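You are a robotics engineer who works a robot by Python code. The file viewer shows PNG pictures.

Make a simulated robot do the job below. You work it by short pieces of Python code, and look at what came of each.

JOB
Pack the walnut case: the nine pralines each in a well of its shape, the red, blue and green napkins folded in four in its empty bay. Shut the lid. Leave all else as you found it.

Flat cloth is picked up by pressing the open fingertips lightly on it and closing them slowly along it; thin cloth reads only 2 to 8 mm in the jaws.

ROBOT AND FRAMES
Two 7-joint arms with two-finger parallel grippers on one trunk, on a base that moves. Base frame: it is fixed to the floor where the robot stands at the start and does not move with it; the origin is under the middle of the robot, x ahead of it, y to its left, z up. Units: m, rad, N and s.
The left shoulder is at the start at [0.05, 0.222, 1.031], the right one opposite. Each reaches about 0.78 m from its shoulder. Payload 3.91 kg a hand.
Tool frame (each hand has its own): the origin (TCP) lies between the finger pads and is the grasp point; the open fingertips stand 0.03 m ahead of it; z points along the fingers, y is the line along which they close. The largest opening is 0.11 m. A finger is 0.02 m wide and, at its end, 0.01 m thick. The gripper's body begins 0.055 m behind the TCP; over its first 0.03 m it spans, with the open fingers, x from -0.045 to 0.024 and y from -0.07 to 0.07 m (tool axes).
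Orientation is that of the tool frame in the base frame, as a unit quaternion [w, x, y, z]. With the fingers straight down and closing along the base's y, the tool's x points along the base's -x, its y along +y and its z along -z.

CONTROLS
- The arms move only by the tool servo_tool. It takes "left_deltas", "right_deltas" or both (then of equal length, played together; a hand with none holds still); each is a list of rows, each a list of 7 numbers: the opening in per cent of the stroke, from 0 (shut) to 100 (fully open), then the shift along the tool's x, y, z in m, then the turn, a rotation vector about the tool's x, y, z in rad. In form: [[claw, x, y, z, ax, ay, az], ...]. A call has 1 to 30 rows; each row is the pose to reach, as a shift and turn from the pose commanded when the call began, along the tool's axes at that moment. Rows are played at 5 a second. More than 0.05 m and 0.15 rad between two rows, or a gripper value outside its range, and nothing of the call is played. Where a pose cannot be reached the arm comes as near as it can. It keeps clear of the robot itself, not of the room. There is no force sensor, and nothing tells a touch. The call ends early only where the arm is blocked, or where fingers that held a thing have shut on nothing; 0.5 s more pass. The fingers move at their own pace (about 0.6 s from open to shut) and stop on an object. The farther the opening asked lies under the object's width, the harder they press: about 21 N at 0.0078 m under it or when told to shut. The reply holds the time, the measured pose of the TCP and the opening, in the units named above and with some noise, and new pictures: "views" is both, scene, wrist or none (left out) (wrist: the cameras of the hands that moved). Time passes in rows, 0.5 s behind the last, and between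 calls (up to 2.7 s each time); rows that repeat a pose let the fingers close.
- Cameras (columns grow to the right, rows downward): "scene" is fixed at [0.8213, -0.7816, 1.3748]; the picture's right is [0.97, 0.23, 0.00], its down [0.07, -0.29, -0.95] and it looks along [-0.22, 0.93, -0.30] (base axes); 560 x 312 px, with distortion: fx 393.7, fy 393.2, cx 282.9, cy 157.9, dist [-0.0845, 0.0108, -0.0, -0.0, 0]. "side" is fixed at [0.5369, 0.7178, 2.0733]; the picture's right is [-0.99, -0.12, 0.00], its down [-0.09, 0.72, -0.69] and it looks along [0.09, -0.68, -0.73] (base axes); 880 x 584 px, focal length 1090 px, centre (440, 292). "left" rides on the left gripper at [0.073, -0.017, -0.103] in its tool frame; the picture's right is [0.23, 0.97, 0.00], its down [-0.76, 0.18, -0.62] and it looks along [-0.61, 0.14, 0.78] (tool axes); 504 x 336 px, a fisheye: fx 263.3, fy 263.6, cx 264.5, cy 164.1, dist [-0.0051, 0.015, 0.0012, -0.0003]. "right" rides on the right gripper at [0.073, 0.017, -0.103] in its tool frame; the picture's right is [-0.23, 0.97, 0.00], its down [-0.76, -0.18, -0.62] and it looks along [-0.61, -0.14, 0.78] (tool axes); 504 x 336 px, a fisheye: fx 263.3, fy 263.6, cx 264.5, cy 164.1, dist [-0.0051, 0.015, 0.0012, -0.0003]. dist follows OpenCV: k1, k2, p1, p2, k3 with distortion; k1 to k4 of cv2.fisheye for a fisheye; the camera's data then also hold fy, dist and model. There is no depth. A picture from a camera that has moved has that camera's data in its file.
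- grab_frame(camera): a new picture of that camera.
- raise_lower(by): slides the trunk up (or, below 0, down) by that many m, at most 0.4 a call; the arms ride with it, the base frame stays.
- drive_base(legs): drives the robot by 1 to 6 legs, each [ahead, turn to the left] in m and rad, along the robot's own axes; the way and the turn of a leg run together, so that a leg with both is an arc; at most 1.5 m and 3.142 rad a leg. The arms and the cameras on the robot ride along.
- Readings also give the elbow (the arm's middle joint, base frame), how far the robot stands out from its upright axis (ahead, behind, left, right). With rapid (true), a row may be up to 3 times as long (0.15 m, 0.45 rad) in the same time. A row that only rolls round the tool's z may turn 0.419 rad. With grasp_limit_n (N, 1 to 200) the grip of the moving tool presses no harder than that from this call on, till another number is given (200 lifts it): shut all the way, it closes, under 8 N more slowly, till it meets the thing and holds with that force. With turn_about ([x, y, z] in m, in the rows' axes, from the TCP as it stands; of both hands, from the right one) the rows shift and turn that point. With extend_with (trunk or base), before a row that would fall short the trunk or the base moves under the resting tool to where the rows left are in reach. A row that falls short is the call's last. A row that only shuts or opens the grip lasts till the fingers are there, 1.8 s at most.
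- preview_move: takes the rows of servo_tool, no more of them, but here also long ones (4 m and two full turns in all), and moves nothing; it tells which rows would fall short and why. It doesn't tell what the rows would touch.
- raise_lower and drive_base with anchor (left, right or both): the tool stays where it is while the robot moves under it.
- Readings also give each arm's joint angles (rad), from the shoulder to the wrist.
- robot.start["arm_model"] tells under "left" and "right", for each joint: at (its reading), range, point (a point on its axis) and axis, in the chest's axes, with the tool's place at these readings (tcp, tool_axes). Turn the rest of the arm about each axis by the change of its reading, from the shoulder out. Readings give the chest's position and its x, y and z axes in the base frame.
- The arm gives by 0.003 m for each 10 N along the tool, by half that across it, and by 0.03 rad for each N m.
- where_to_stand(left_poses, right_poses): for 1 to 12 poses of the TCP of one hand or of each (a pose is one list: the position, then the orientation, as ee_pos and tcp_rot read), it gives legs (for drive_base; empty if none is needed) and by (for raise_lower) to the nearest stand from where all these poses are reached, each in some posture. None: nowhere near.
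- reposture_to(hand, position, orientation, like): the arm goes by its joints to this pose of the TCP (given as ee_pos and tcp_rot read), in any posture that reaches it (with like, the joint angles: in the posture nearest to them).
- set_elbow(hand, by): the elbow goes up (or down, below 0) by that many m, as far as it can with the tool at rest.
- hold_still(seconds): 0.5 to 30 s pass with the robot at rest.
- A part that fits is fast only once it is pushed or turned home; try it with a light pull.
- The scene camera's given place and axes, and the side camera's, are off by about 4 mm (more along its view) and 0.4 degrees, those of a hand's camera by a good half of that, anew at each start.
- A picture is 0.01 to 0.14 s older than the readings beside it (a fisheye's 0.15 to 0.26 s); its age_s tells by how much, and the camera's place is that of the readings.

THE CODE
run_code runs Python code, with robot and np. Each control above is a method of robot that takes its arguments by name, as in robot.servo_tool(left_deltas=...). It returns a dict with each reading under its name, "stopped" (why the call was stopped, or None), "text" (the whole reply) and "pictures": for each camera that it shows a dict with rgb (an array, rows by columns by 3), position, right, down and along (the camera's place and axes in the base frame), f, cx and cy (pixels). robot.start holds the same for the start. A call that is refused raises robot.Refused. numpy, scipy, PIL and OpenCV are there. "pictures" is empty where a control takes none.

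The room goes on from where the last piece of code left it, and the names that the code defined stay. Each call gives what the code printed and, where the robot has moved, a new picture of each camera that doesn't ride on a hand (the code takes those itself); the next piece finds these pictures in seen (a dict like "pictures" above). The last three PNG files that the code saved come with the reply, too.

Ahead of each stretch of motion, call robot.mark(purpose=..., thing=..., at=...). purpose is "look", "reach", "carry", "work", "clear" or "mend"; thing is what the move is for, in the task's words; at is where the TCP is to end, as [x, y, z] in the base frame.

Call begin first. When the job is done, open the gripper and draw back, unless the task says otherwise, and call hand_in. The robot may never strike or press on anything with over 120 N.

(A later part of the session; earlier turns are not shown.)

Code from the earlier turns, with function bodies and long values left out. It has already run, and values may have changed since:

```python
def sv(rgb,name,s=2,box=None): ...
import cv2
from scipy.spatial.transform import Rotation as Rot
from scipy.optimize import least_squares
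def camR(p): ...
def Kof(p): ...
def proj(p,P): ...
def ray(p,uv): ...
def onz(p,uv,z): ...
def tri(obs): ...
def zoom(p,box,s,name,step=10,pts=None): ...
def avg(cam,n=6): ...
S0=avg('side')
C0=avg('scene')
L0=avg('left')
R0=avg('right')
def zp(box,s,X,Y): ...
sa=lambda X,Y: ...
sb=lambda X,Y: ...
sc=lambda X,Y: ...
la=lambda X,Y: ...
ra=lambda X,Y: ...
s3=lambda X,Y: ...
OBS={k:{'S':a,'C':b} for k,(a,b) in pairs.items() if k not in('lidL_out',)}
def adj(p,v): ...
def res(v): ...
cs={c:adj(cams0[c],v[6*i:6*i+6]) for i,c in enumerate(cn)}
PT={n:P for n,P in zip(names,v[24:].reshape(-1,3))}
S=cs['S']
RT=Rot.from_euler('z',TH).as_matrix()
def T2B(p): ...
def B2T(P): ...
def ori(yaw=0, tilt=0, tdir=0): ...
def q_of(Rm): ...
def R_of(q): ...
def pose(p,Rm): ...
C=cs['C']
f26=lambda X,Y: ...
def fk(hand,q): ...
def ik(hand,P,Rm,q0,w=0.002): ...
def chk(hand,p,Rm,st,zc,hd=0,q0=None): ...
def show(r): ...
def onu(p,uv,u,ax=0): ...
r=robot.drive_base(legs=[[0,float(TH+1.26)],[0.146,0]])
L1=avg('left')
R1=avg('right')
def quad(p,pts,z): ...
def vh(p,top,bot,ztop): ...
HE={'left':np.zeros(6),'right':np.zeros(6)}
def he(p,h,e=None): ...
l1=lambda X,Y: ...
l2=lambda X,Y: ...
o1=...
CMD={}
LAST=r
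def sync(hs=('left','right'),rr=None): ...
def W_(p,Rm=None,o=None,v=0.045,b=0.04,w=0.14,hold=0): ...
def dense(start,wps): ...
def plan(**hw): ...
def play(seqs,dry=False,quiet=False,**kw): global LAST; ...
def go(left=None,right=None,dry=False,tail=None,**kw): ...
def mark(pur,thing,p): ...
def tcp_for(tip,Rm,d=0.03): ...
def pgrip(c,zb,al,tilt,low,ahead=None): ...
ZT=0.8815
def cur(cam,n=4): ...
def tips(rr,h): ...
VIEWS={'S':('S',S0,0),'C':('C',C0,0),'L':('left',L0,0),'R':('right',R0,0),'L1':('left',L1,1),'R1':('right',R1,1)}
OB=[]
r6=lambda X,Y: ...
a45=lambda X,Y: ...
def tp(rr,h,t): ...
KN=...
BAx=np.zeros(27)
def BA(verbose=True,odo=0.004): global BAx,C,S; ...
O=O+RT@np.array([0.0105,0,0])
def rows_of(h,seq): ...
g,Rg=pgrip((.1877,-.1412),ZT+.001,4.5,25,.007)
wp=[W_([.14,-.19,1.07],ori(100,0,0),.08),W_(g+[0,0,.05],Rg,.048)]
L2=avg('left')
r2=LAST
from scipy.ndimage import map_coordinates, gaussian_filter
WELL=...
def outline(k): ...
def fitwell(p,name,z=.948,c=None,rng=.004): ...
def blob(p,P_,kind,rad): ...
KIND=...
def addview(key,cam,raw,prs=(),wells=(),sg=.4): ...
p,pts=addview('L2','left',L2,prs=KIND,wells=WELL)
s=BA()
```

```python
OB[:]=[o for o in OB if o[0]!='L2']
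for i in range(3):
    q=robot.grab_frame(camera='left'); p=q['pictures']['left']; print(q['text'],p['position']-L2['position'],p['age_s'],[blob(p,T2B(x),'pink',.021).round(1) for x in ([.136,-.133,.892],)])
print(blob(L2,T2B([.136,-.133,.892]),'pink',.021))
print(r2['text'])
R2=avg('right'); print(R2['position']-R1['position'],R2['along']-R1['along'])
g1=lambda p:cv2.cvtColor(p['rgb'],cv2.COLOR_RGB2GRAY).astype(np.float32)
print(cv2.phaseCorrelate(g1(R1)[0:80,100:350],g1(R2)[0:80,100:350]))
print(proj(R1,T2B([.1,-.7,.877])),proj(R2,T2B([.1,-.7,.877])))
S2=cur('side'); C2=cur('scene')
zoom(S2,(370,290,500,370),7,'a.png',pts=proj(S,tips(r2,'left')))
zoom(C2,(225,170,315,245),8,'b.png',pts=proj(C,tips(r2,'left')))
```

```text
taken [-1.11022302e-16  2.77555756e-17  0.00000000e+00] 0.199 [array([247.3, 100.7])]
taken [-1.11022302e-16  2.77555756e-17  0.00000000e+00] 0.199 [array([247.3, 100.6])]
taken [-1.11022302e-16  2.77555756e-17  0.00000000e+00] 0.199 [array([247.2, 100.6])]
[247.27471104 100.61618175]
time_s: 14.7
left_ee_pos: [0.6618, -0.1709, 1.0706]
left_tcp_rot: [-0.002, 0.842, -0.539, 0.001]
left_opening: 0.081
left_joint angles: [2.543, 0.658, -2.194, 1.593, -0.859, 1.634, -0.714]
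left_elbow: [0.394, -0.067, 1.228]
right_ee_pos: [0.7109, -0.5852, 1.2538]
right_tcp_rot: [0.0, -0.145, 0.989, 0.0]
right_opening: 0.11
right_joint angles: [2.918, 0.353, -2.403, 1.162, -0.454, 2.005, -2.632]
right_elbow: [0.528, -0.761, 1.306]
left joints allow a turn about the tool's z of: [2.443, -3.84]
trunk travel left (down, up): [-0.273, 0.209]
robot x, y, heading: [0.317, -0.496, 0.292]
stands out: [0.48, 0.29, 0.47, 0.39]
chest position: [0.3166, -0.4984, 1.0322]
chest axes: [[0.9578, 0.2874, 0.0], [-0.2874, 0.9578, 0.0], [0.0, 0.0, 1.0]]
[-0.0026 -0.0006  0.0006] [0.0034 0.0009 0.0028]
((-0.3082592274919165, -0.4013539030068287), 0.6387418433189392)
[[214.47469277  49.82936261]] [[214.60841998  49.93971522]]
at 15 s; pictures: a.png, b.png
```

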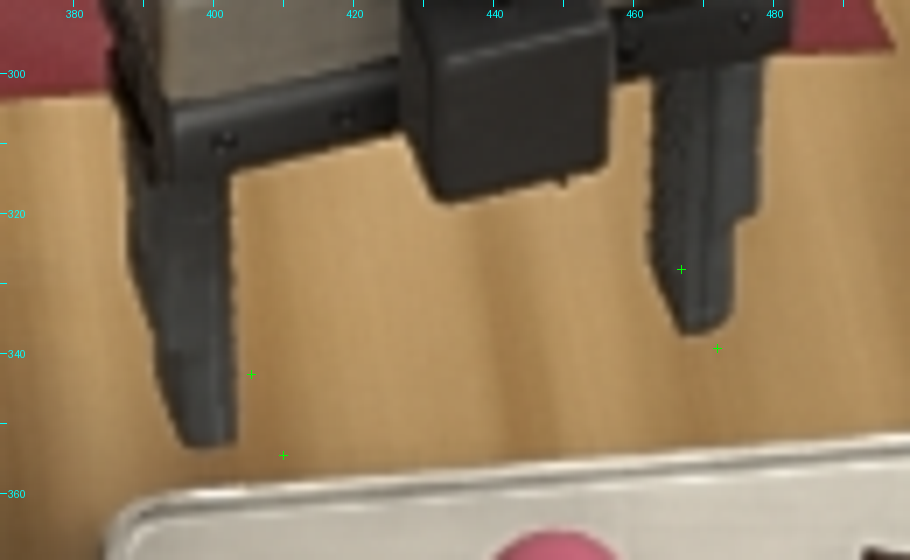

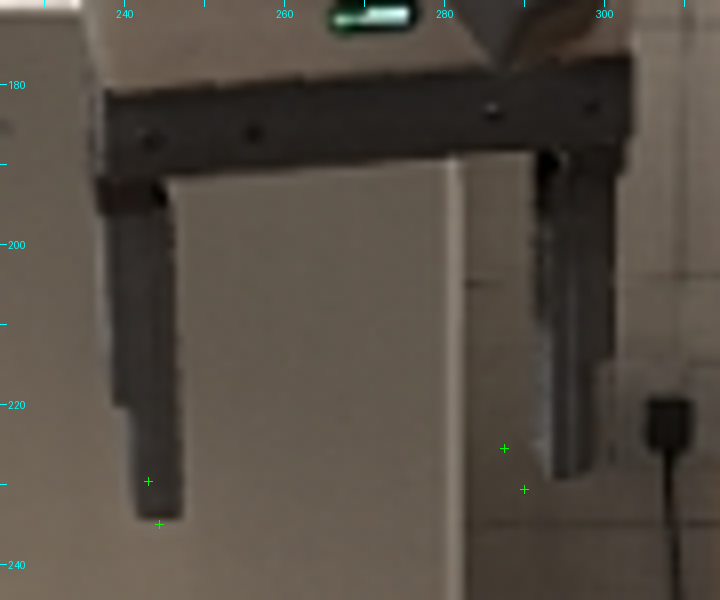

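```python
z33=lambda X,Y: zp((0,0),3.3,X,Y)
def addview(key,cam,raw,prs=(),wells=(),sg=.4,off=(0,0,0),pr=True):
    VIEWS[key]=VIEWS.get(key,(cam,raw,1)); off=np.array(off,float)
    p=S if cam=='S' else C if cam=='C' else he(raw,cam); p=dict(p); p['rgb']=raw['rgb']; pts=[]
    for n in prs:
        uv=blob(p,PT[n]+RT@off,*KIND[n]); OB.append((key,n,uv,sg*(2 if n.startswith('ball') else 1))); pts.append(uv)
        if pr: print(key,n,(uv-proj(p,PT[n])[0]).round(1))
    for n in wells:
        X=B2T(PT['w'+n])+off; c,ds,e=fitwell(p,n,X[2],X[:2]); uv=proj(p,T2B([c[0],c[1],X[2]]))[0]; OB.append((key,'w'+n,uv,sg*.7)); pts.append(uv)
        if pr: print(key,n,((c-X[:2]+off[:2])*1e3).round(1),round(ds*1e3,1),round(e*1e3,2))
    return p,pts
p,pts=addview('L2','left',L2,prs=KIND,wells=WELL,off=(-.008,0,0))
zoom(p,(0,0,400,200),3.3,'a.png',pts=pts)
KN+=[('S',tp(r2,'left',(-.01,-.0405,.03)),1,zp((370,290),7,236,444),1.),('S',tp(r2,'left',(-.01,.0405,.03)),1,zp((370,290),7,680,335),1.),
('C',tp(r2,'left',(.01,.0405,.03)),1,zp((225,170),8,182,518),.7),('C',tp(r2,'left',(.01,-.0405,.03)),1,zp((225,170),8,552,479),.7),
('L2',tp(r2,'left',(.01,-.0405,.03)),1,z33(641,305),1.),('L2',tp(r2,'left',(.01,.0405,.03)),1,z33(1121,409),1.),('L2',tp(r2,'left',(-.01,.0405,.03)),1,z33(1084,492),1.)]
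s=BA(False); print(s.fun[-27-2*len(KN):-27].round(1))
def resid():
    for k,(c,raw,st) in VIEWS.items():
        if st==0 and c not in 'SC': continue
        p=S if c=='S' else C if c=='C' else he(raw,c)
        e=np.array([o[2]-proj(p,PT[o[1]])[0] for o in OB if o[0]==k]); print(k,e.mean(0).round(2),e.std(0).round(2),len(e))
resid()
```

```text
L2 sqfar_dot [9.  1.1]
L2 sq2 [6.1 0.8]
L2 sq3 [5.1 1.2]
L2 bar_a [7.5 2.6]
L2 bar_b [8.9 3. ]
L2 bar_c [7.3 1.9]
L2 ballA [7.9 2.5]
L2 ballB [7.  1.8]
L2 ballC [7. 3.]
L2 FL [-13.7  -3.9] -0.6 0.1
L2 FM [-12.1  -0.4] 0.1 0.09
L2 FR [-11.9  -0.4] -0.3 0.18
L2 ML [-6.5 -0.6] -0.1 0.31
L2 MM [-2.4 -0.4] -0.5 0.33
L2 MR [-12.3  -0.7] -0.6 0.02
L2 BL [-15.2  -1.3] -0.3 0.17
L2 BM [-13.8  -1.3] -0.7 0.1
L2 BR [-0.1  0.1] -0.1 0.1
[[  4.8  -6.5 -10.2  -7.2   1.6   6.7]
 [  3.2   6.9  -0.2  -1.2  -9.8  -1.2]
 [ -2.3   1.8   1.9  17.6   8.3 -10.4]
 [ -1.2   1.6   0.4  -1.5   4.4  -7.3]] [ 7.5 -5.9  1.7] cost 316.4 rms 2.82 max 32.9
[ 7.6  0.   6.7 -0.5 -0.2  1.8 -1.1  2.6  0.3 -0.8  1.5 -1.5 -0.3  0.8
 -0.4  2.6 -3.3 -1.1 -2.9 -0.9  1.   1.2  1.1  0.6 -0.4 -0.5 -0.5 -0.3
  0.4  0.1  3.1  2.6  2.3  3.8 -0.3 -0.5 -1.3  0.4  4.7  3.2 -2.5  2.7
 -3.2  4.5]
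S [0.01 0.02] [0.32 0.2 ] 27
C [-0.02 -0.02] [0.27 0.16] 25
L1 [-0.14  0.36] [0.35 0.43] 13
R1 [-0.    0.11] [0.24 0.26] 12
L2 [-0.74  0.02] [2.8  0.45] 18
at 15 s; pictures: a.png
```

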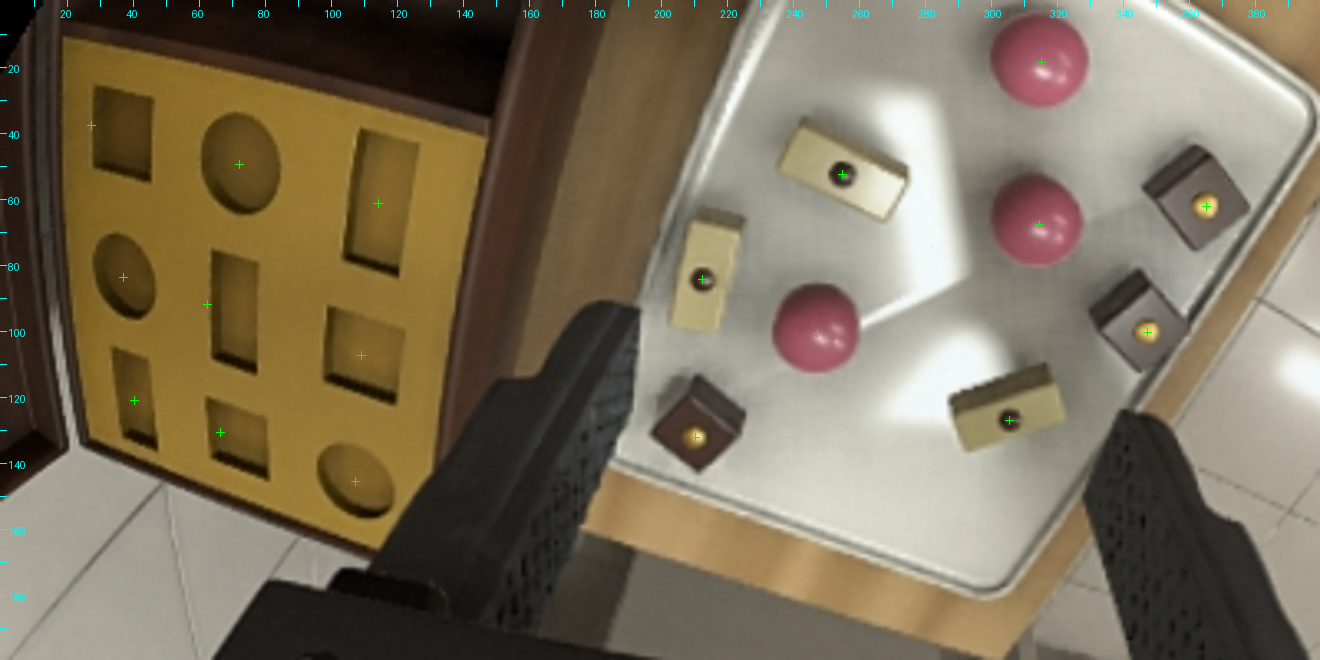

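```python
OB[:]=[o for o in OB if not (o[0]=='L2' and o[1] in('wMM','wBR','wML'))]
r3=robot.hold_still(seconds=.5); show(r3); LAST=r3
L3=avg('left'); print(L3['position']-L2['position'],L3['along']-L2['along'])
for n in ('ballA','ballC'): print(blob(L3,T2B([.136,-.133,.892] if n=='ballA' else [.107,-.249,.892]),'pink',.021),blob(L2,T2B([.136,-.133,.892] if n=='ballA' else [.107,-.249,.892]),'pink',.021))
for p,rr in ((L1,r),(L2,r2),(L3,r3),(L0,robot.start)):
    Rm=R_of(rr['left_tcp_rot']); print((Rm.T@(p['position']-rr['left_ee_pos'])).round(4),(camR(p)@Rm).round(3).tolist())
```

```text
left [ 0.1379 -0.1904  1.0708] open 0.081 q [ 2.54  0.66 -2.2   1.59 -0.86  1.63 -0.71] elb [-0.09 -0.02  1.23]
right [ 0.0797 -0.6035  1.254 ] open 0.11 q [ 2.92  0.35 -2.4   1.16 -0.45  2.01 -2.63] elb [-0.14 -0.73  1.31]
t 15.2 base [-0.278 -0.417] 2.0 chest z 1.0322 out [0.48, 0.29, 0.47, 0.39]
[0.0002 0.     0.0003] [-0.0005 -0.0009 -0.0003]
[247.21885549 100.37473658] [247.27471104 100.61618175]
[315.4461866   18.05323844] [315.25099305  18.45360703]
[ 0.0732 -0.0181 -0.1026] [[0.229, 0.974, 0.001], [-0.762, 0.179, -0.623], [-0.606, 0.142, 0.783]]
[ 0.0741 -0.0167 -0.1027] [[0.227, 0.974, -0.0], [-0.762, 0.178, -0.623], [-0.606, 0.142, 0.783]]
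[ 0.074  -0.0168 -0.1028] [[0.229, 0.973, -0.0], [-0.762, 0.179, -0.622], [-0.606, 0.142, 0.783]]
[ 0.0728 -0.0182 -0.1024] [[0.228, 0.974, 0.001], [-0.762, 0.179, -0.623], [-0.606, 0.142, 0.782]]
at 15 s; pictures: scene, side
```

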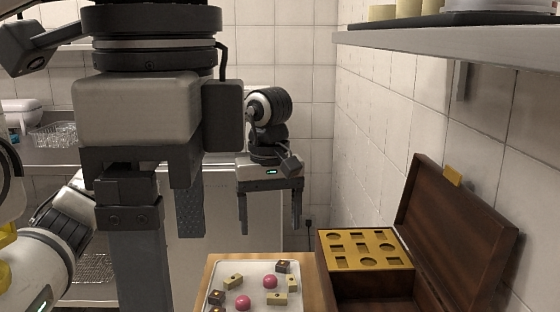

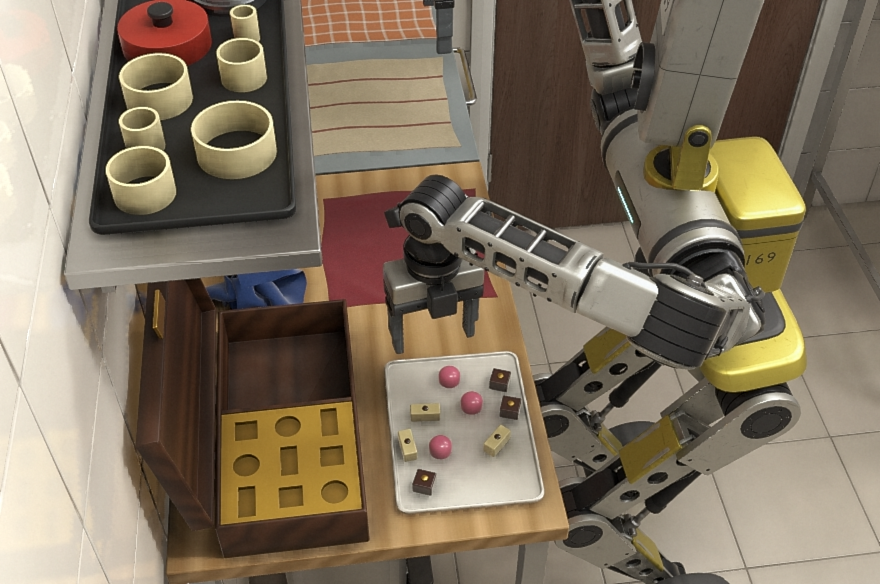

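```python
OB[:]=[o for o in OB if o[0]!='L2']
VIEWS['L2']=('left',L3,1); r2=r3
def addview(key,cam,raw,prs=(),wells=(),sg=.4,off=(0,0,0),pr=True,woff=None):
    VIEWS[key]=VIEWS.get(key,(cam,raw,1)); off=np.array(off,float); woff=off if woff is None else np.array(woff,float)
    p=S if cam=='S' else C if cam=='C' else he(raw,cam); p=dict(p); p['rgb']=raw['rgb']; pts=[]
    for n in prs:
        uv=blob(p,PT[n]+RT@off,*KIND[n]); OB.append((key,n,uv,sg*(2 if n.startswith('ball') else 1))); pts.append(uv)
        if pr: print(key,n,(uv-proj(p,PT[n])[0]).round(1))
    for n in wells:
        X=B2T(PT['w'+n])+woff; c,ds,e=fitwell(p,n,X[2],X[:2]); uv=proj(p,T2B([c[0],c[1],X[2]]))[0]; OB.append((key,'w'+n,uv,sg*.7)); pts.append(uv)
        if pr: print(key,n,((c-X[:2]+woff[:2])*1e3).round(1),round(ds*1e3,1),round(e*1e3,2))
    return p,pts
p,pts=addview('L2','left',L3,prs=KIND,wells=WELL)
def BA2(kh=1,ki=1,ko=1,kf=1,usekn=True,apply=False):
    global S,C
    nm=sorted({o[1] for o in OB}); ix={n:i for i,n in enumerate(nm)}; byv={k:[o for o in OB if o[0]==k] for k in VIEWS}
    sig=np.r_[[.004]*3,[.007]*3,[.004]*3,[.007]*3,np.tile(np.r_[.0025,.0025,.005,[.0045]*3]*kh,2),np.r_[.005,.005,.001,.002,.002,.005]*ko,np.r_[.002,.002]*kf,np.r_[.01,.02,.01,.02]*ki]
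    def cams(x):
        od=x[24:30]; Rz=Rot.from_rotvec(od[3:]).as_matrix(); out={}
        for k,(c,p,st) in VIEWS.items():
            if c=='S': out[k]=adj(p,x[0:6])
            elif c=='C': out[k]=adj(p,x[6:12])
            else:
                q=he(p,c,x[12:18] if c=='left' else x[18:24]); j=32 if c=='left' else 34
                q['f']=q['f']*(1+x[j]); q['fy']=q['fy']*(1+x[j]); q['dist']=q['dist']+np.r_[x[j+1],0,0,0]
                if st==0: q=adj(q,np.r_[Rz@q['position']-q['position']+od[:3],od[3:]])
                out[k]=q
        return out,Rz,od
    n0=len(sig)
    def f(x):
        cs_,Rz,od=cams(x); X=x[n0:].reshape(-1,3); r_=[]
        for k,os_ in byv.items():
            if os_: r_.append(((proj(cs_[k],X[[ix[o[1]] for o in os_]])-np.array([o[2] for o in os_]))/np.array([o[3] for o in os_])[:,None]).ravel())
        for k,P_,st,uv,sg in KN: r_.append((proj(cs_[k],P_ if st else Rz@P_+od[:3])[0]-uv)/(sg if usekn else 50))
        r_.append(x[:n0]/sig); return np.concatenate(r_)
    s=least_squares(f,np.r_[np.zeros(n0),np.array([PT[n] for n in nm]).ravel()],loss='soft_l1',f_scale=2.,x_scale=.001)
    x=s.x; print('kh ki ko',kh,ki,ko,usekn,'cost',round(s.cost,1)); print((x[:30].reshape(5,6)*1000).round(1),(x[32:36]*1000).round(1))
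    print('  bar_b',B2T(x[n0:].reshape(-1,3)[ix['bar_b']]).round(4),'wMM',B2T(x[n0:].reshape(-1,3)[ix['wMM']]).round(4)); print(s.fun[-n0-2*len(KN):-n0].round(1))
    return s
for a in ((1,.01,1,1,False),(5,.01,1,1,False),(1,3,1,1,False),(1,.01,10,1,False),(5,3,5,1,True)): BA2(*a)
```

```text
L2 sqfar_dot [ 0.5 -0.5]
L2 sq2 [ 0.8 -0.4]
L2 sq3 [ 0.5 -0.5]
L2 bar_a [ 0.4 -0.8]
L2 bar_b [-0.  -0.5]
L2 bar_c [-0.2 -0.8]
L2 ballA [0.7 0. ]
L2 ballB [ 1.1 -0.3]
L2 ballC [ 1.1 -0.7]
L2 FL [-0.5 -0.1] -0.4 0.14
L2 FM [ 0.1 -0.1] 0.3 0.07
L2 FR [0.5 0. ] -0.1 0.14
L2 ML [-1.5  1.2] 0.3 0.16
L2 MM [-0.4  1.8] -0.0 0.18
L2 MR [0.7 0.5] -0.3 0.13
L2 BL [-0.5  0.2] -0.2 0.23
L2 BM [0.4 0.9] -0.4 0.07
L2 BR [0.8 1.9] 0.2 0.13
kh ki ko 1 0.01 1 False cost 28.5
[[ 3.8 -2.8 -0.8 -6.4 -2.9  4.6]
 [ 7.5  1.4  0.5  2.5 -5.2 -4. ]
 [-2.4 -3.3 -2.5  0.3 -0.7 -5.3]
 [-3.7  0.9 -4.4 -4.5 -2.   0.8]
 [10.3 -2.5  0.3  0.1  0.5  3.5]] [-0. -0. -0.  0.]
  bar_b [ 0.1842 -0.1467  0.9064] wMM [ 0.3352 -0.1039  0.9503]
[ 0.2  0.1  0.2  0.1 -0.   0.1 -0.   0.1  0.2  0.   0.2 -0.   0.   0.1
  0.   0.1 -0.1  0.1 -0.1  0.1  0.1  0.1  0.1  0.1 -0.1 -0.  -0.1 -0.
 -0.   0.   0.1  0.1  0.1  0.1 -0.   0.  -0.1  0.   0.2  0.2 -0.   0.1
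 -0.   0.2]
kh ki ko 5 0.01 1 False cost 24.0
[[ 2.8 -1.6  0.  -6.2 -3.   5.3]
 [ 7.8  0.5  0.2  2.7 -6.5 -2.9]
 [-2.5 -4.1 -2.3 -1.2 -0.  -6.9]
 [-5.2 -0.1 -3.9 -6.8  0.1  0.3]
 [ 9.2 -1.8  0.3  0.1  0.5  3.2]] [-0. -0.  0.  0.]
  bar_b [ 0.1843 -0.1464  0.9054] wMM [ 0.3354 -0.1035  0.9494]
[ 0.2  0.2  0.2  0.1  0.   0.1 -0.   0.1  0.2  0.   0.2  0.   0.1  0.1
  0.1  0.1 -0.1  0.1 -0.1  0.1  0.1  0.1  0.1  0.1 -0.1 -0.  -0.1 -0.
 -0.   0.   0.1  0.1  0.1  0.1 -0.  -0.  -0.1  0.   0.2  0.2 -0.   0.2
 -0.   0.2]
kh ki ko 1 3 1 False cost 26.9
[[ 3.2 -1.8 -0.4 -6.4 -3.8  3.7]
 [ 6.7  1.   0.7  2.5 -6.2 -4.5]
 [-2.6 -3.1 -0.5  0.8 -0.1 -5. ]
 [-3.9  1.6 -2.5 -3.3 -3.   0.8]
 [10.1 -1.3  0.   0.4  0.9  3.1]] [-5.  -0.6 -7.4  4.5]
  bar_b [ 0.1842 -0.1464  0.9061] wMM [ 0.3352 -0.1038  0.9502]
[ 0.2  0.1  0.2  0.1  0.   0.1 -0.   0.1  0.2  0.   0.2 -0.   0.1  0.
  0.1  0.1 -0.1  0.1 -0.1  0.1  0.   0.1  0.1  0.1 -0.1 -0.  -0.1 -0.
 -0.   0.   0.1  0.1  0.1  0.1 -0.   0.  -0.1  0.   0.2  0.2 -0.   0.1
 -0.   0.2]
kh ki ko 1 0.01 10 False cost 26.1
[[ 4.2 -3.1 -1.1 -6.5 -2.6  4.5]
 [ 7.7  1.8  0.6  2.2 -4.5 -4.3]
 [-2.4 -3.1 -2.6  0.6 -1.  -4.5]
 [-3.5  0.9 -4.4 -4.1 -2.3  1.6]
 [10.4 -3.5  0.6  0.4  0.7  5.6]] [-0. -0. -0.  0.]
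  bar_b [ 0.1843 -0.1468  0.9068] wMM [ 0.3352 -0.1042  0.9505]
[ 0.2  0.1  0.2  0.1 -0.   0.1 -0.   0.1  0.2  0.   0.2 -0.   0.   0.1
  0.   0.1 -0.1  0.1 -0.1  0.1  0.1  0.1  0.1  0.1 -0.1 -0.  -0.1 -0.
 -0.   0.   0.1  0.1  0.1  0.1 -0.   0.  -0.1  0.   0.2  0.2 -0.   0.1
 -0.   0.2]
kh ki ko 5 3 5 True cost 92.4
[[  1.    2.   -1.9  -7.2  -1.7   4.9]
 [  3.5   1.3   1.5   0.6 -11.9  -0.9]
 [ -0.1   1.1  13.7  15.2   0.3 -10.3]
 [  2.3   0.7   7.2  -5.5 -15.5  -6.9]
 [ 21.9   4.5 -12.4  10.7 -15.8  10.6]] [-40.6  12.  -33.4   7. ]
  bar_b [ 0.1813 -0.1441  0.9031] wMM [ 0.3325 -0.1004  0.9478]
[ 2.2 -2.4  2.  -1.6  1.8  0.7  0.2  2.5 -0.7 -0.3  1.1 -1.1  0.1 -0.2
  0.2  2.3 -0.8 -0.6 -0.7 -0.5  0.3  1.6  0.3  0.9 -0.  -0.6 -0.2 -0.4
  0.8  0.4  2.7  2.   1.3  3.1  0.4 -0.9 -1.2  0.2  0.3  0.8 -1.4  1.5
 -2.7  4.3]
at 15 s; pictures: none, as the robot has not moved
```

```python
R3=avg('right'); zoom(R3,(390,0,504,170),6,'c.png')
Sx,Cx=cs['S'],cs['C']
MP={}
for n in {o[1] for o in OB}:
    ob=[(cs[o[0]],o[2]) for o in OB if o[1]==n and o[0] in('S','C','L','R')]
    if len(ob)>=2: MP[n]=tri(ob)[0]
for k,(c,raw,st) in VIEWS.items():
    if c in 'SC': continue
    ob=[o for o in OB if o[0]==k and o[1] in MP]; X=np.array([MP[o[1]] for o in ob]); U=np.array([o[2] for o in ob])
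    s=least_squares(lambda x:(proj(adj(raw,x),X)-U).ravel(),np.zeros(6),x_scale=.001)
    cov=np.linalg.inv(s.jac.T@s.jac)*.4**2
    s3_=least_squares(lambda x:(proj(adj(raw,np.r_[x,0,0,0]),X)-U).ravel(),np.zeros(3),x_scale=.001)
    print(k,'table axes mm',(s.x[:3]@RT*1e3).round(1),'mrad',(s.x[3:]@RT*1e3).round(1),'sd',(np.sqrt(np.diag(cov))*1e3).round(1),'rms',s.fun.std().round(2),'| shift only',(s3_.x@RT*1e3).round(1),s3_.fun.std().round(2))
```

```text
L table axes mm [-0.6  0.9 -3.9] mrad [-3.2  0.2  1.7] sd [3.9 1.8 3.3 4.  9.7 2.5] rms 0.16 | shift only [-0.3  0.1 -2.7] 0.22
R table axes mm [ 0.6 -5.7  4.1] mrad [7.5 2.8 3.2] sd [4.2 4.8 3.6 7.4 9.3 4.4] rms 0.1 | shift only [-0.2 -1.2  2.3] 0.13
L1 table axes mm [-10.5   4.6  -0.7] mrad [-11.5   2.9  -0.7] sd [2.4 2.9 2.1 7.7 5.1 2.5] rms 0.22 | shift only [-11.4   0.3  -3.6] 0.25
R1 table axes mm [-11.8   5.9   8.9] mrad [-15.6  -1.8  -5.8] sd [ 4.9  4.3  5.8 10.5  6.3  5.2] rms 0.17 | shift only [-8.4 -2.2  2.5] 0.23
L2 table axes mm [-3.8  2.6 -4.5] mrad [ 1.  -4.1 -1.2] sd [1.  0.9 0.5 3.6 3.1 1.3] rms 0.3 | shift only [-2.4  2.8 -4. ] 0.32
at 15 s; pictures: c.png
```

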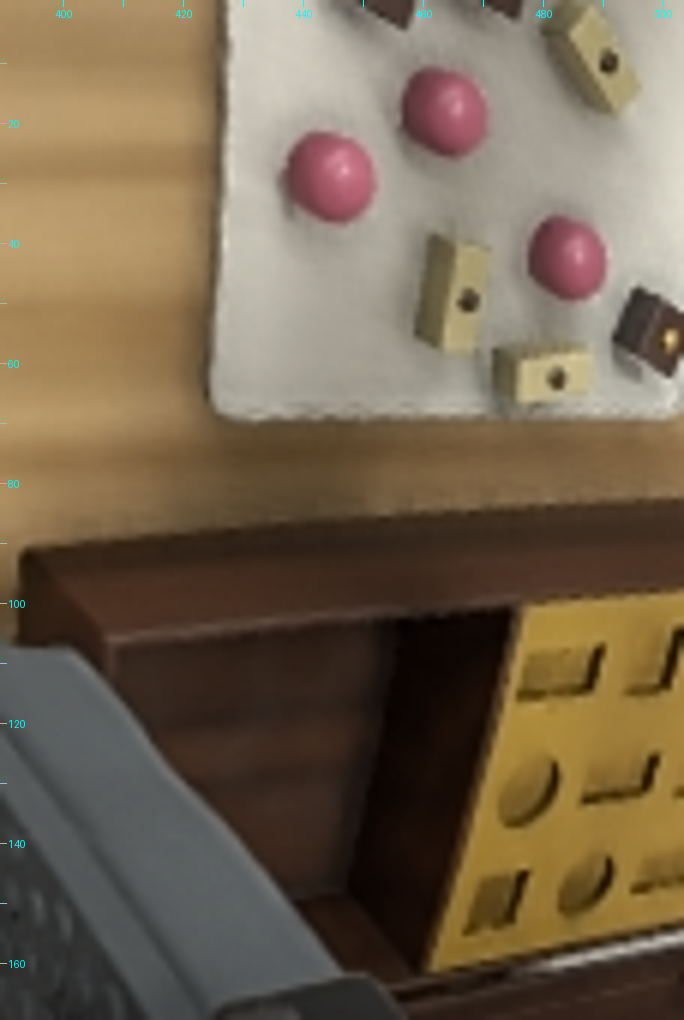

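```python
O=O-RT@np.array([0.0105,0,0])
CMD['left']=(CMD['left'][0]+np.array([.0105,0,0]),)+CMD['left'][1:]; sync(['right'],r3)
OB[:]=[o for o in OB if o[0] not in('L1','R1')]
KN[:]=[k for i,k in enumerate(KN) if not (10<=i<=14)]
for i in range(4):
    KN[i]=('L',tp(robot.start,'left',[(.01,-.0557,.03),(-.01,-.0557,.03),(.01,.0557,.03),(-.01,.0557,.03)][i]),0)+KN[i][3:]
    KN[4+i]=('R',tp(robot.start,'right',[(.01,-.0557,.03),(-.01,-.0557,.03),(.01,.0557,.03),(-.01,.0557,.03)][i]),0)+KN[4+i][3:]
del VIEWS['L1'],VIEWS['R1']
VIEWS['R3']=('right',R3,1)
for n,uv in {'bar_a':r6(608,62),'bar_c':r6(468,299),'bar_b':r6(557,377),'sqfar_dot':r6(671,337),'ballA':r6(568,258),'ballB':r6(445,112),'ballC':r6(331,177),'insertFR':r6(522,606),'insertBR':r6(425,971)}.items(): OB.append(('R3',n,uv,.7 if n.startswith('ball') else .4))
s=BA(odo=.0005); print(s.fun[-27-2*len(KN):-27].round(1)); resid()
```

```text
[[ 3.2 -3.2  1.  -1.   0.   1.2]
 [ 2.2  4.4 -2.1  0.  -1.8 -5.4]
 [ 0.6 -0.3  5.8  1.4 -3.5 -0.2]
 [-0.1  1.6 -0.3 -2.6 -0.3 -0. ]] [ 0.  -0.   0.1] cost 41.1 rms 0.61 max 3.5
ballA [ 0.1464 -0.1329  0.8912]
ballB [ 0.0946 -0.1999  0.8916]
ballC [ 0.1183 -0.2492  0.8911]
bar_a [ 0.0714 -0.1327  0.9011]
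bar_b [ 0.1895 -0.1412  0.9011]
bar_c [ 0.1598 -0.1915  0.901 ]
insertBL [ 0.425  -0.018   0.9455]
insertBR [ 0.4244 -0.1807  0.9459]
insertFL [ 0.257  -0.0178  0.9465]
insertFR [ 0.2576 -0.1804  0.9466]
lidL_in [ 0.4632 -0.0142  1.1259]
redFL [ 0.0248 -0.4015  0.8795]
sq2 [ 0.044  -0.1845  0.9012]
sq3 [ 0.0497 -0.2334  0.9011]
sqfar_dot [ 0.1736 -0.0812  0.9013]
tabL [ 0.4706 -0.1572  1.148 ]
tabR [ 0.4708 -0.2165  1.1482]
tablecorner [ 2.200e-03 -3.000e-04  8.773e-01]
wBL [ 0.3934 -0.0464  0.9451]
wBM [ 0.3936 -0.0992  0.9451]
wBR [ 0.3933 -0.1522  0.9452]
wFL [ 0.2877 -0.0464  0.945 ]
wFM [ 0.2876 -0.0993  0.9451]
wFR [ 0.2878 -0.1522  0.9454]
wML [ 0.3406 -0.0463  0.9451]
wMM [ 0.341  -0.0993  0.9451]
wMR [ 0.3407 -0.1522  0.9451]
[ 1.  -1.7  1.1 -1.6  2.  -1.   0.9  0.5 -0.4 -0.   1.  -1.1 -0.1 -0.3
  0.   1.4 -0.2 -0.5 -0.  -0.4  0.6 -0.1 -0.8  0.8  1.  -0.6 -0.2 -0.3
  0.   1.8 -2.8  0.2 -3.5  2.7]
S [-0.02  0.01] [0.16 0.11] 27
C [-0.   -0.01] [0.22 0.11] 25
L2 [0.08 0.03] [0.24 0.16] 18
R3 [-0.09  0.1 ] [0.27 0.22] 9
at 15 s; pictures: none, as the robot has not moved
```

```python
sync(['left'],r3); CMD['left']=CMD['left'][:2]+(.08,)
ZT=.8815; ZI=.9452
def pc(n): return B2T(PT[n])[:2]
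def orient(p,n,dims,z=.8995,a0=0):
    # fit the top face's outline: centre and angle
    hx,hy=dims; t=np.linspace(-.7,.7,10); Pp=[];N=[]
    for sg in (-1,1):
        Pp+=[(sg*hx,x*hy) for x in t]+[(x*hx,sg*hy) for x in t]; N+=[(sg,0)]*10+[(0,sg)]*10
    Pp=np.array(Pp);N=np.array(N,float); im=gaussian_filter(p['rgb'].astype(float),(.6,.6,0)); ts=np.linspace(-.002,.002,25); c=pc(n).copy(); a=np.radians(a0)
    for it in range(4):
        M=np.array([[np.cos(a),-np.sin(a)],[np.sin(a),np.cos(a)]]); P2=Pp@M.T; N2=N@M.T
        XY=c+P2[:,None]+N2[:,None]*ts[None,:,None]; uv=proj(p,T2B(np.c_[XY.reshape(-1,2),np.full(XY.size//2,z)]))
        G=sum(np.gradient(map_coordinates(im[...,k],[uv[:,1],uv[:,0]],order=3).reshape(len(Pp),-1),axis=1)**2 for k in range(3)); t_=ts[G.argmax(1)]
        cr=P2[:,0]*N2[:,1]-P2[:,1]*N2[:,0]
        s_=least_squares(lambda x:N2@x[:2]+cr*x[2]+np.abs(N[:,0])*x[3]+np.abs(N[:,1])*x[4]-t_,np.zeros(5),loss='soft_l1',f_scale=.0003); c+=s_.x[:2]; a+=s_.x[2]
    return c.round(4),round(np.degrees(a),1),(2*(np.array(dims)+s_.x[3:])).round(4)
p3=he(L3,'left'); Sp=dict(S); Sp['rgb']=S0['rgb']
for n,d_,a0 in (('bar_b',(.0083,.0195),5),('bar_a',(.0083,.0195),-45),('bar_c',(.0083,.0195),84),('sqfar_dot',(.012,.012),-20),('sq2',(.012,.012),-20),('sq3',(.012,.012),-21)):
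    print(n,orient(p3,n,d_,a0=a0),orient(Sp,n,d_,a0=a0))
g,Rg=pgrip(pc('bar_b'),ZT,4.5,25,.007)
mark('reach','praline',g)
go(left=[W_(g+[0,0,.04],Rg,.048)])
L4=cur('left'); r4=LAST
zoom(L4,(100,0,440,220),3.5,'a.png',pts=list(proj(L4,tips(LAST,'left')))+[proj(L4,PT[n])[0] for n in KIND])
```

```text
bar_b (array([ 0.1891, -0.1407]), np.float64(7.0), array([0.0165, 0.0392])) (array([ 0.189 , -0.1408]), np.float64(6.6), array([0.0168, 0.039 ]))
bar_a (array([ 0.0714, -0.1326]), np.float64(-45.4), array([0.0167, 0.0395])) (array([ 0.0706, -0.1326]), np.float64(-44.5), array([0.0164, 0.0389]))
bar_c (array([ 0.1591, -0.1914]), np.float64(84.3), array([0.0148, 0.0384])) (array([ 0.1599, -0.1915]), np.float64(84.9), array([0.0174, 0.0403]))
sqfar_dot (array([ 0.1749, -0.0808]), np.float64(-22.4), array([0.0257, 0.0237])) (array([ 0.1734, -0.082 ]), np.float64(-23.0), array([0.0255, 0.0225]))
sq2 (array([ 0.0427, -0.1842]), np.float64(-19.4), array([0.0255, 0.0262])) (array([ 0.0443, -0.1846]), np.float64(-19.7), array([0.0248, 0.0246]))
sq3 (array([ 0.0496, -0.233 ]), np.float64(-22.2), array([0.0239, 0.0261])) (array([ 0.0498, -0.2333]), np.float64(-23.0), array([0.0256, 0.0246]))
left 12 rows -> [ 0.1795 -0.1419  0.96  ] err mm [-0.4  0.1  0.1] deg [-0.2  0.   0.3] open 0.0481 q [ 2.37  1.01 -2.18  2.02 -1.53  1.24  0.99] t 18.0
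at 18 s; pictures: scene, side, a.png
```

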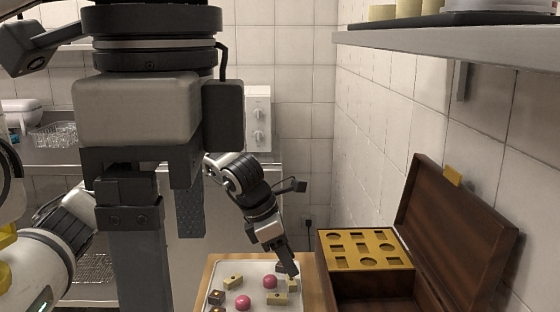

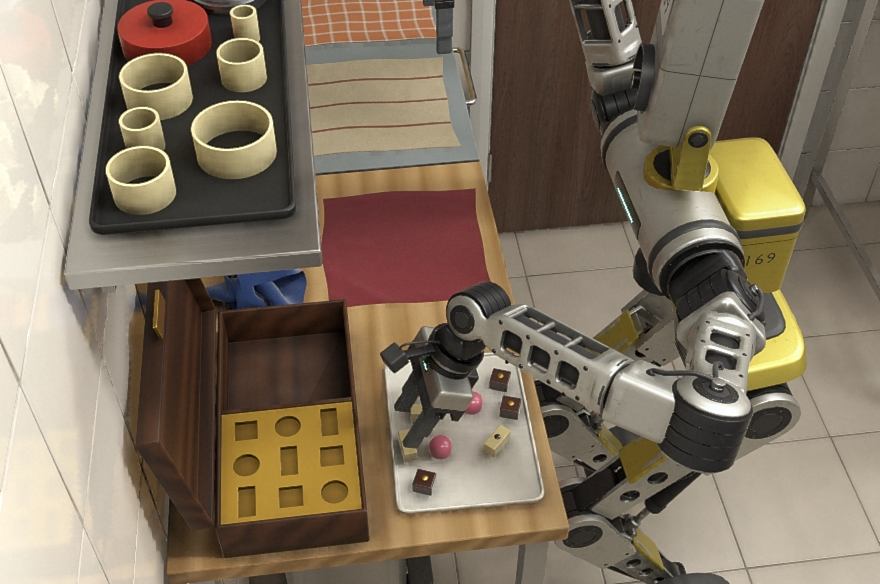

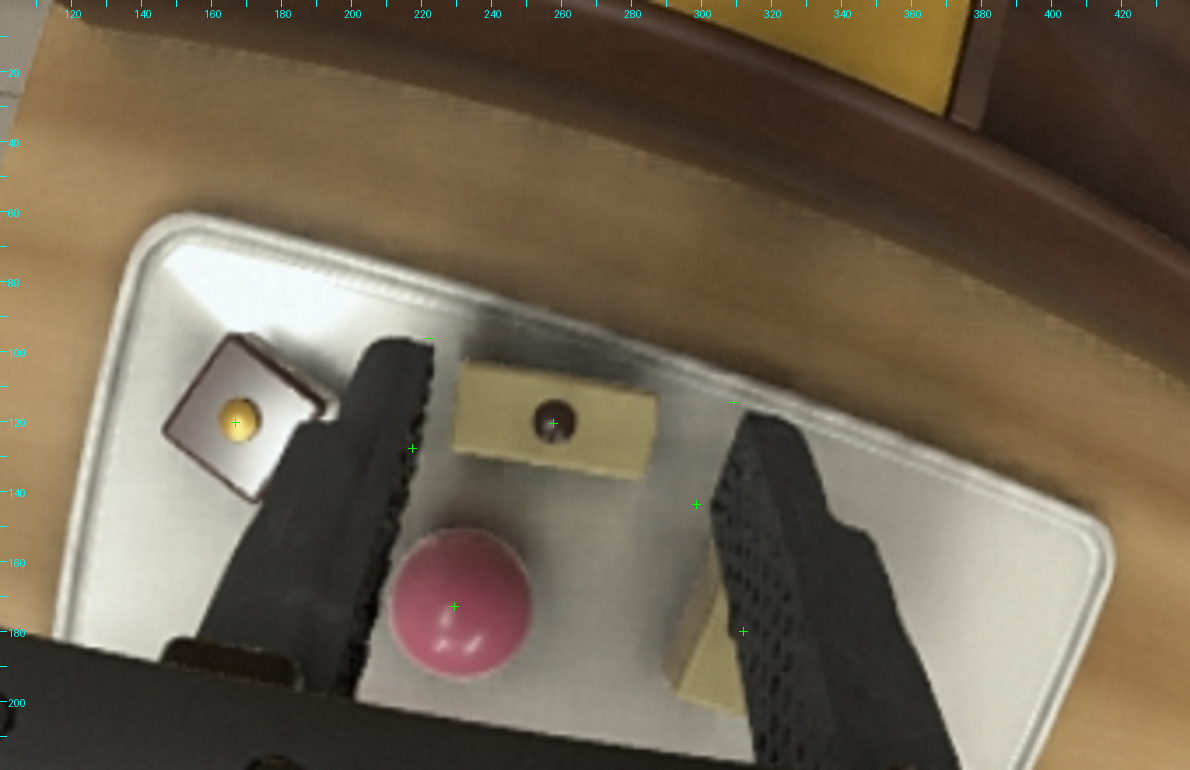

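```python
addview('L4','left',L4['raw'],prs=['sqfar_dot','bar_b','ballA']); s=BA(False,odo=.0005)
L4=dict(he(L4['raw'],'left'),raw=L4['raw'])
print(orient(L4,'bar_b',(.0083,.0195),a0=6),orient(L4,'sqfar_dot',(.012,.012),a0=-22))
ANG={'bar_b':6.5,'bar_a':-45,'bar_c':84.5,'sqfar_dot':-22,'sq2':-19.6,'sq3':-22.3}
def wc(n): return B2T(PT['w'+n])[:2]
def fix(h='left'):
    # take the measured pose as the commanded one (free air only)
    CMD[h]=(B2T(LAST[h+'_ee_pos']),R_of(LAST[h+'_tcp_rot']),CMD[h][2])
fix()
g,Rg=pgrip(pc('bar_b'),ZT,6.5,25,.007)
go(left=[W_(g,Rg,.048,v=.02)],tail=[0.0],grasp_limit_n=8)
pl,Rp=pgrip(wc('BL'),ZI-.006,0,25,.007)
print(pl)
wp=[W_(g+[0,0,.09],None,0.,v=.035,b=.05),W_(pl+[-.04,0,.04],Rp,b=.03),W_(pl+[0,0,.016],Rp,v=.025)]
go(left=wp,dry=True)
L5=cur('left'); zoom(L5,(180,60,360,180),5,'a.png')
```

```text
L4 sqfar_dot [0.9 0.1]
L4 bar_b [ 0.5 -0.7]
L4 ballA [1.2 1.4]
[[ 3.2 -3.1  0.7 -1.3 -0.1  1.2]
 [ 2.2  4.3 -1.9  0.  -2.2 -5.4]
 [ 0.5 -0.3  5.6  1.5 -3.2 -0.3]
 [-0.1  1.6 -0.3 -2.7 -0.5  0.2]] [ 0.2 -0.   0.1] cost 43.3 rms 0.61 max 3.4
(array([ 0.1898, -0.1416]), np.float64(6.6), array([0.0174, 0.0384])) (array([ 0.174 , -0.0804]), np.float64(-21.4), array([0.0236, 0.0235]))
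left 5 rows -> [ 0.1809 -0.1427  0.9198] err mm [ 0.7 -0.3 -0.1] deg [-0.2  0.1 -0.3] open 0.0396 q [ 2.24  1.03 -2.16  2.06 -1.66  1.2   1.08] t 19.9
[ 0.38385678 -0.04650562  0.97761542]
10 rows; every row is in reach
at 20 s; pictures: scene, side, a.png
```

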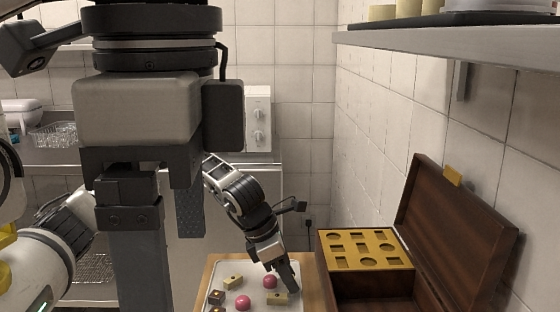

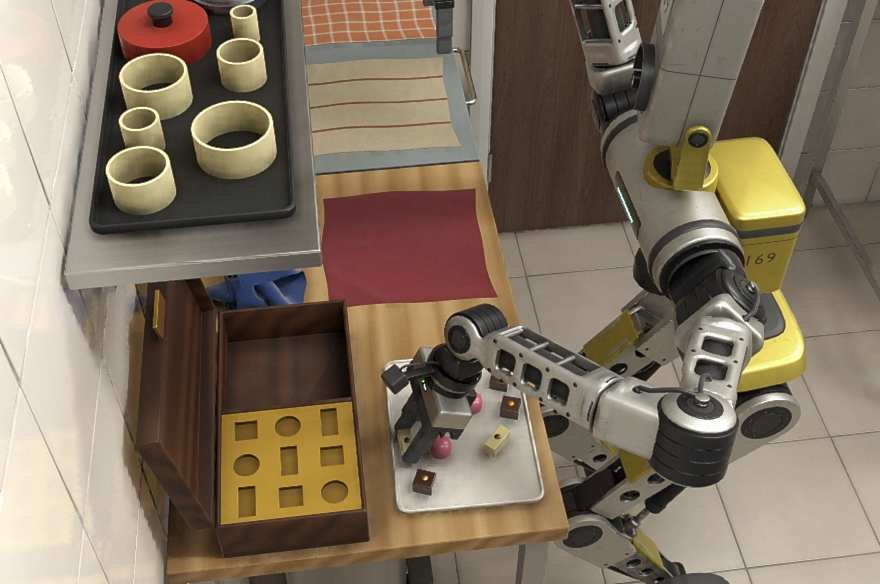

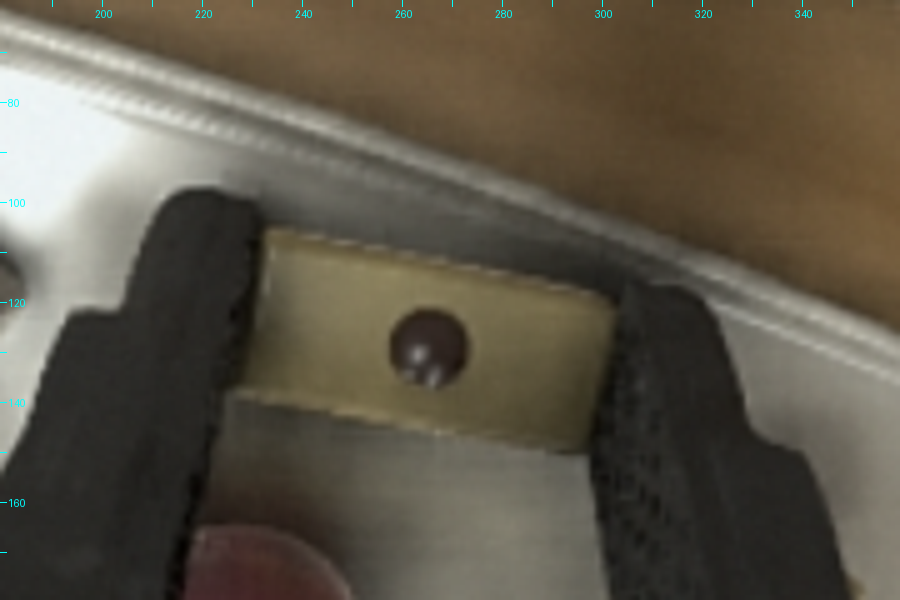

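```python
mark('carry','praline',pl)
go(left=wp)
def fitbox(p,c,dims,z,a0,rng=.002):
    hx,hy=dims; t=np.linspace(-.7,.7,10); Pp=[];N=[]
    for sg in (-1,1):
        Pp+=[(sg*hx,x*hy) for x in t]+[(x*hx,sg*hy) for x in t]; N+=[(sg,0)]*10+[(0,sg)]*10
    Pp=np.array(Pp);N=np.array(N,float); im=gaussian_filter(p['rgb'].astype(float),(.6,.6,0)); ts=np.linspace(-rng,rng,25); c=np.array(c,float); a=np.radians(a0)
    for it in range(4):
        M=np.array([[np.cos(a),-np.sin(a)],[np.sin(a),np.cos(a)]]); P2=Pp@M.T; N2=N@M.T
        XY=c+P2[:,None]+N2[:,None]*ts[None,:,None]; uv=proj(p,T2B(np.c_[XY.reshape(-1,2),np.full(XY.size//2,z)]))
        G=sum(np.gradient(map_coordinates(im[...,k],[uv[:,1],uv[:,0]],order=3).reshape(len(Pp),-1),axis=1)**2 for k in range(3)); t_=ts[G.argmax(1)]
        cr=P2[:,0]*N2[:,1]-P2[:,1]*N2[:,0]
        s_=least_squares(lambda x:N2@x[:2]+cr*x[2]+np.abs(N[:,0])*x[3]+np.abs(N[:,1])*x[4]-t_,np.zeros(5),loss='soft_l1',f_scale=.0003); c+=s_.x[:2]; a+=s_.x[2]
    return c.round(4),round(np.degrees(a),1),(2*(np.array(dims)+s_.x[3:])).round(4)
def check(n,well,g,wells=(),name='a.png'):
    p=cur('left'); tcp=B2T(LAST['left_ee_pos']); z=B2T(PT[n])[2]+tcp[2]-g[2]
    c0=wc(well)+tcp[:2]-pl[:2]
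    uv=blob(p,T2B([c0[0],c0[1],z]),*KIND[n]); c=B2T(onz(p,uv,z)[0])[:2]
    print('held centre - well (mm)',((c-wc(well))*1e3).round(1))
    offs=[]
    for w_ in wells:
        cw,ds,e=fitwell(p,w_,ZI,wc(w_),.003); print('  well',w_,((cw-wc(w_))*1e3).round(1),round(ds*1e3,1),round(e*1e3,2)); offs.append(cw-wc(w_))
    pts=[uv]+[x for w_ in WELL for x in proj(p,T2B(np.c_[wc(w_)+outline(WELL[w_][0])[0][::4],np.full(8,ZI)]))]
    zoom(p,(110,0,450,230),3.5,name,pts=pts)
    return p,c,z,(np.median(offs,0) if offs else np.zeros(2))
p,c,z,off=check('bar_b','BL',g,['BM','BR','MR'])
print(fitbox(p,c,(.0083,.0195),z-.0015,0))
```

```text
left 10 rows -> [ 0.3852 -0.0484  0.9937] err mm [ 1.3 -1.9  0.1] deg [ 0.   0.1 -0.4] open 0.0395 q [ 1.93  0.53 -1.92  0.65 -1.27  1.28  0.05] t 22.4
held centre - well (mm) [ 1.  -3.3]
  well BM [ 1.2 -1. ] 0.1 0.16
  well BR [ 1.6 -1.3] 0.4 0.06
  well MR [ 1.8 -1.9] -0.8 0.24
(array([ 0.3944, -0.0497]), np.float64(0.3), array([0.0179, 0.0384]))
at 22 s; pictures: scene, side, a.png
```

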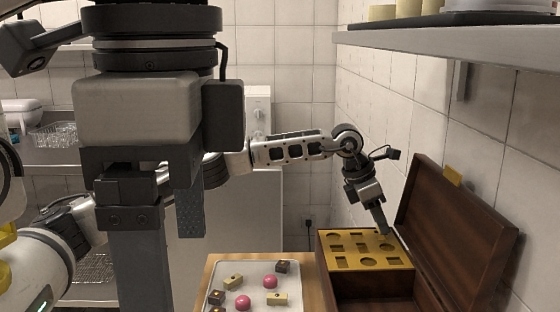

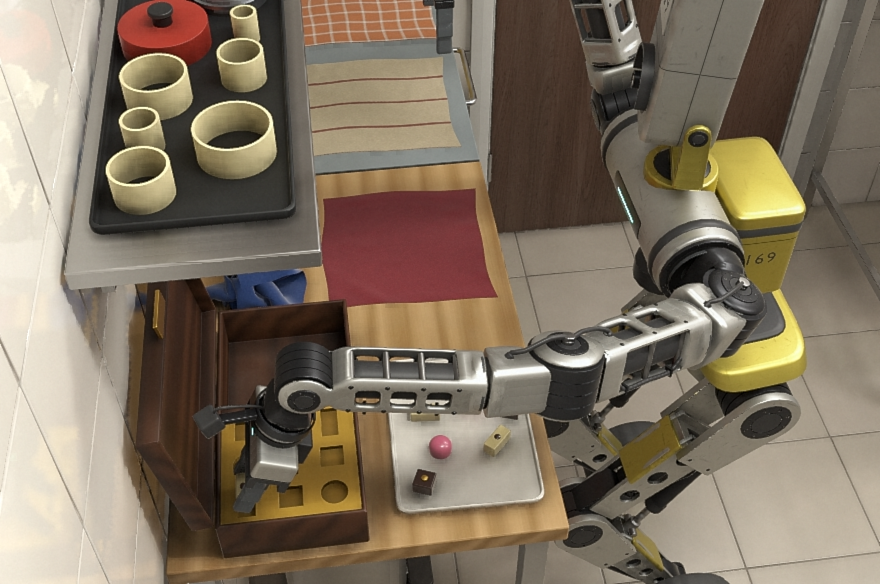

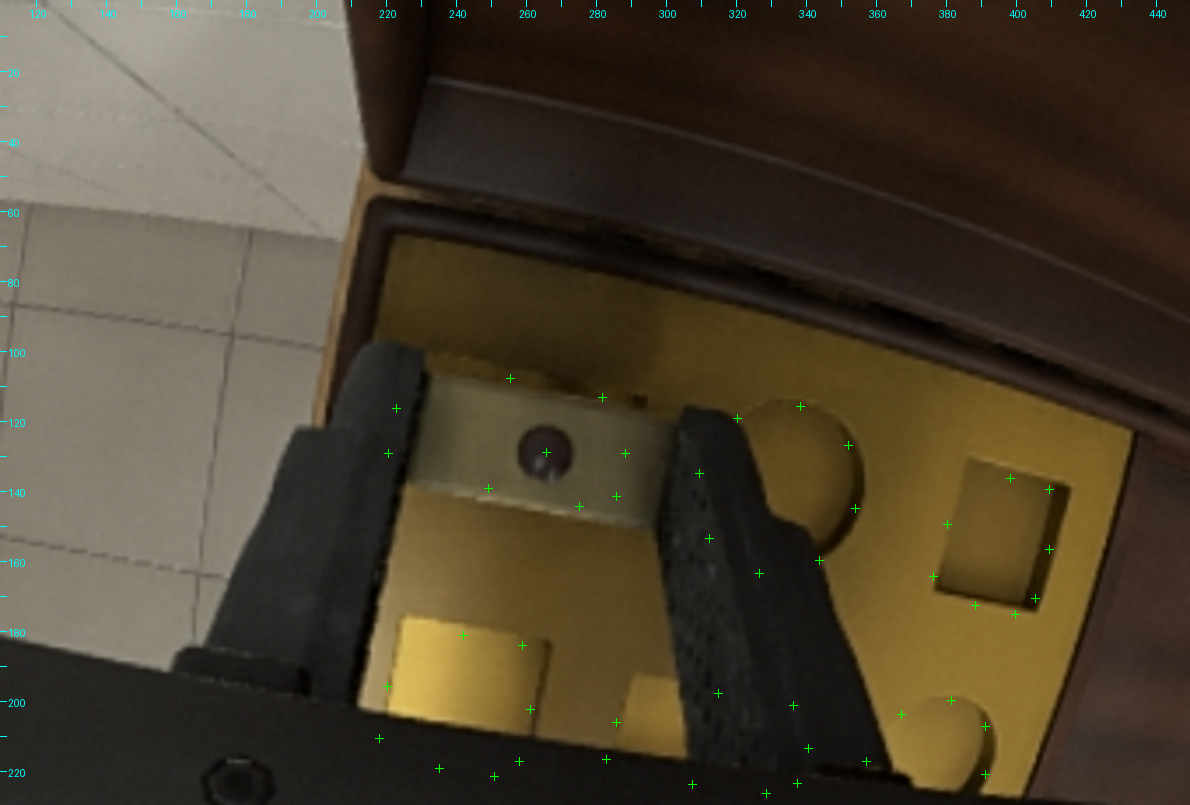

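```python
c0=CMD['left'][0]
go(left=[W_(c0+[0,.0022,-.007],v=.01)])
p,c,z,off=check('bar_b','BL',g,['BM','BR','MR'])
```

```text
left 1 rows -> [ 0.3852 -0.0449  0.9861] err mm [ 1.3 -0.6 -0.5] deg [ 0.1  0.2 -0.3] open 0.0395 q [ 1.92  0.54 -1.93  0.66 -1.28  1.27  0.05] t 23.0
held centre - well (mm) [1.1 0.1]
  well BM [0.6 2.8] 0.0 0.3
  well BR [1.3 3.5] 0.1 0.07
  well MR [1.5 3.9] 0.1 0.34
at 23 s; pictures: scene, side, a.png
```

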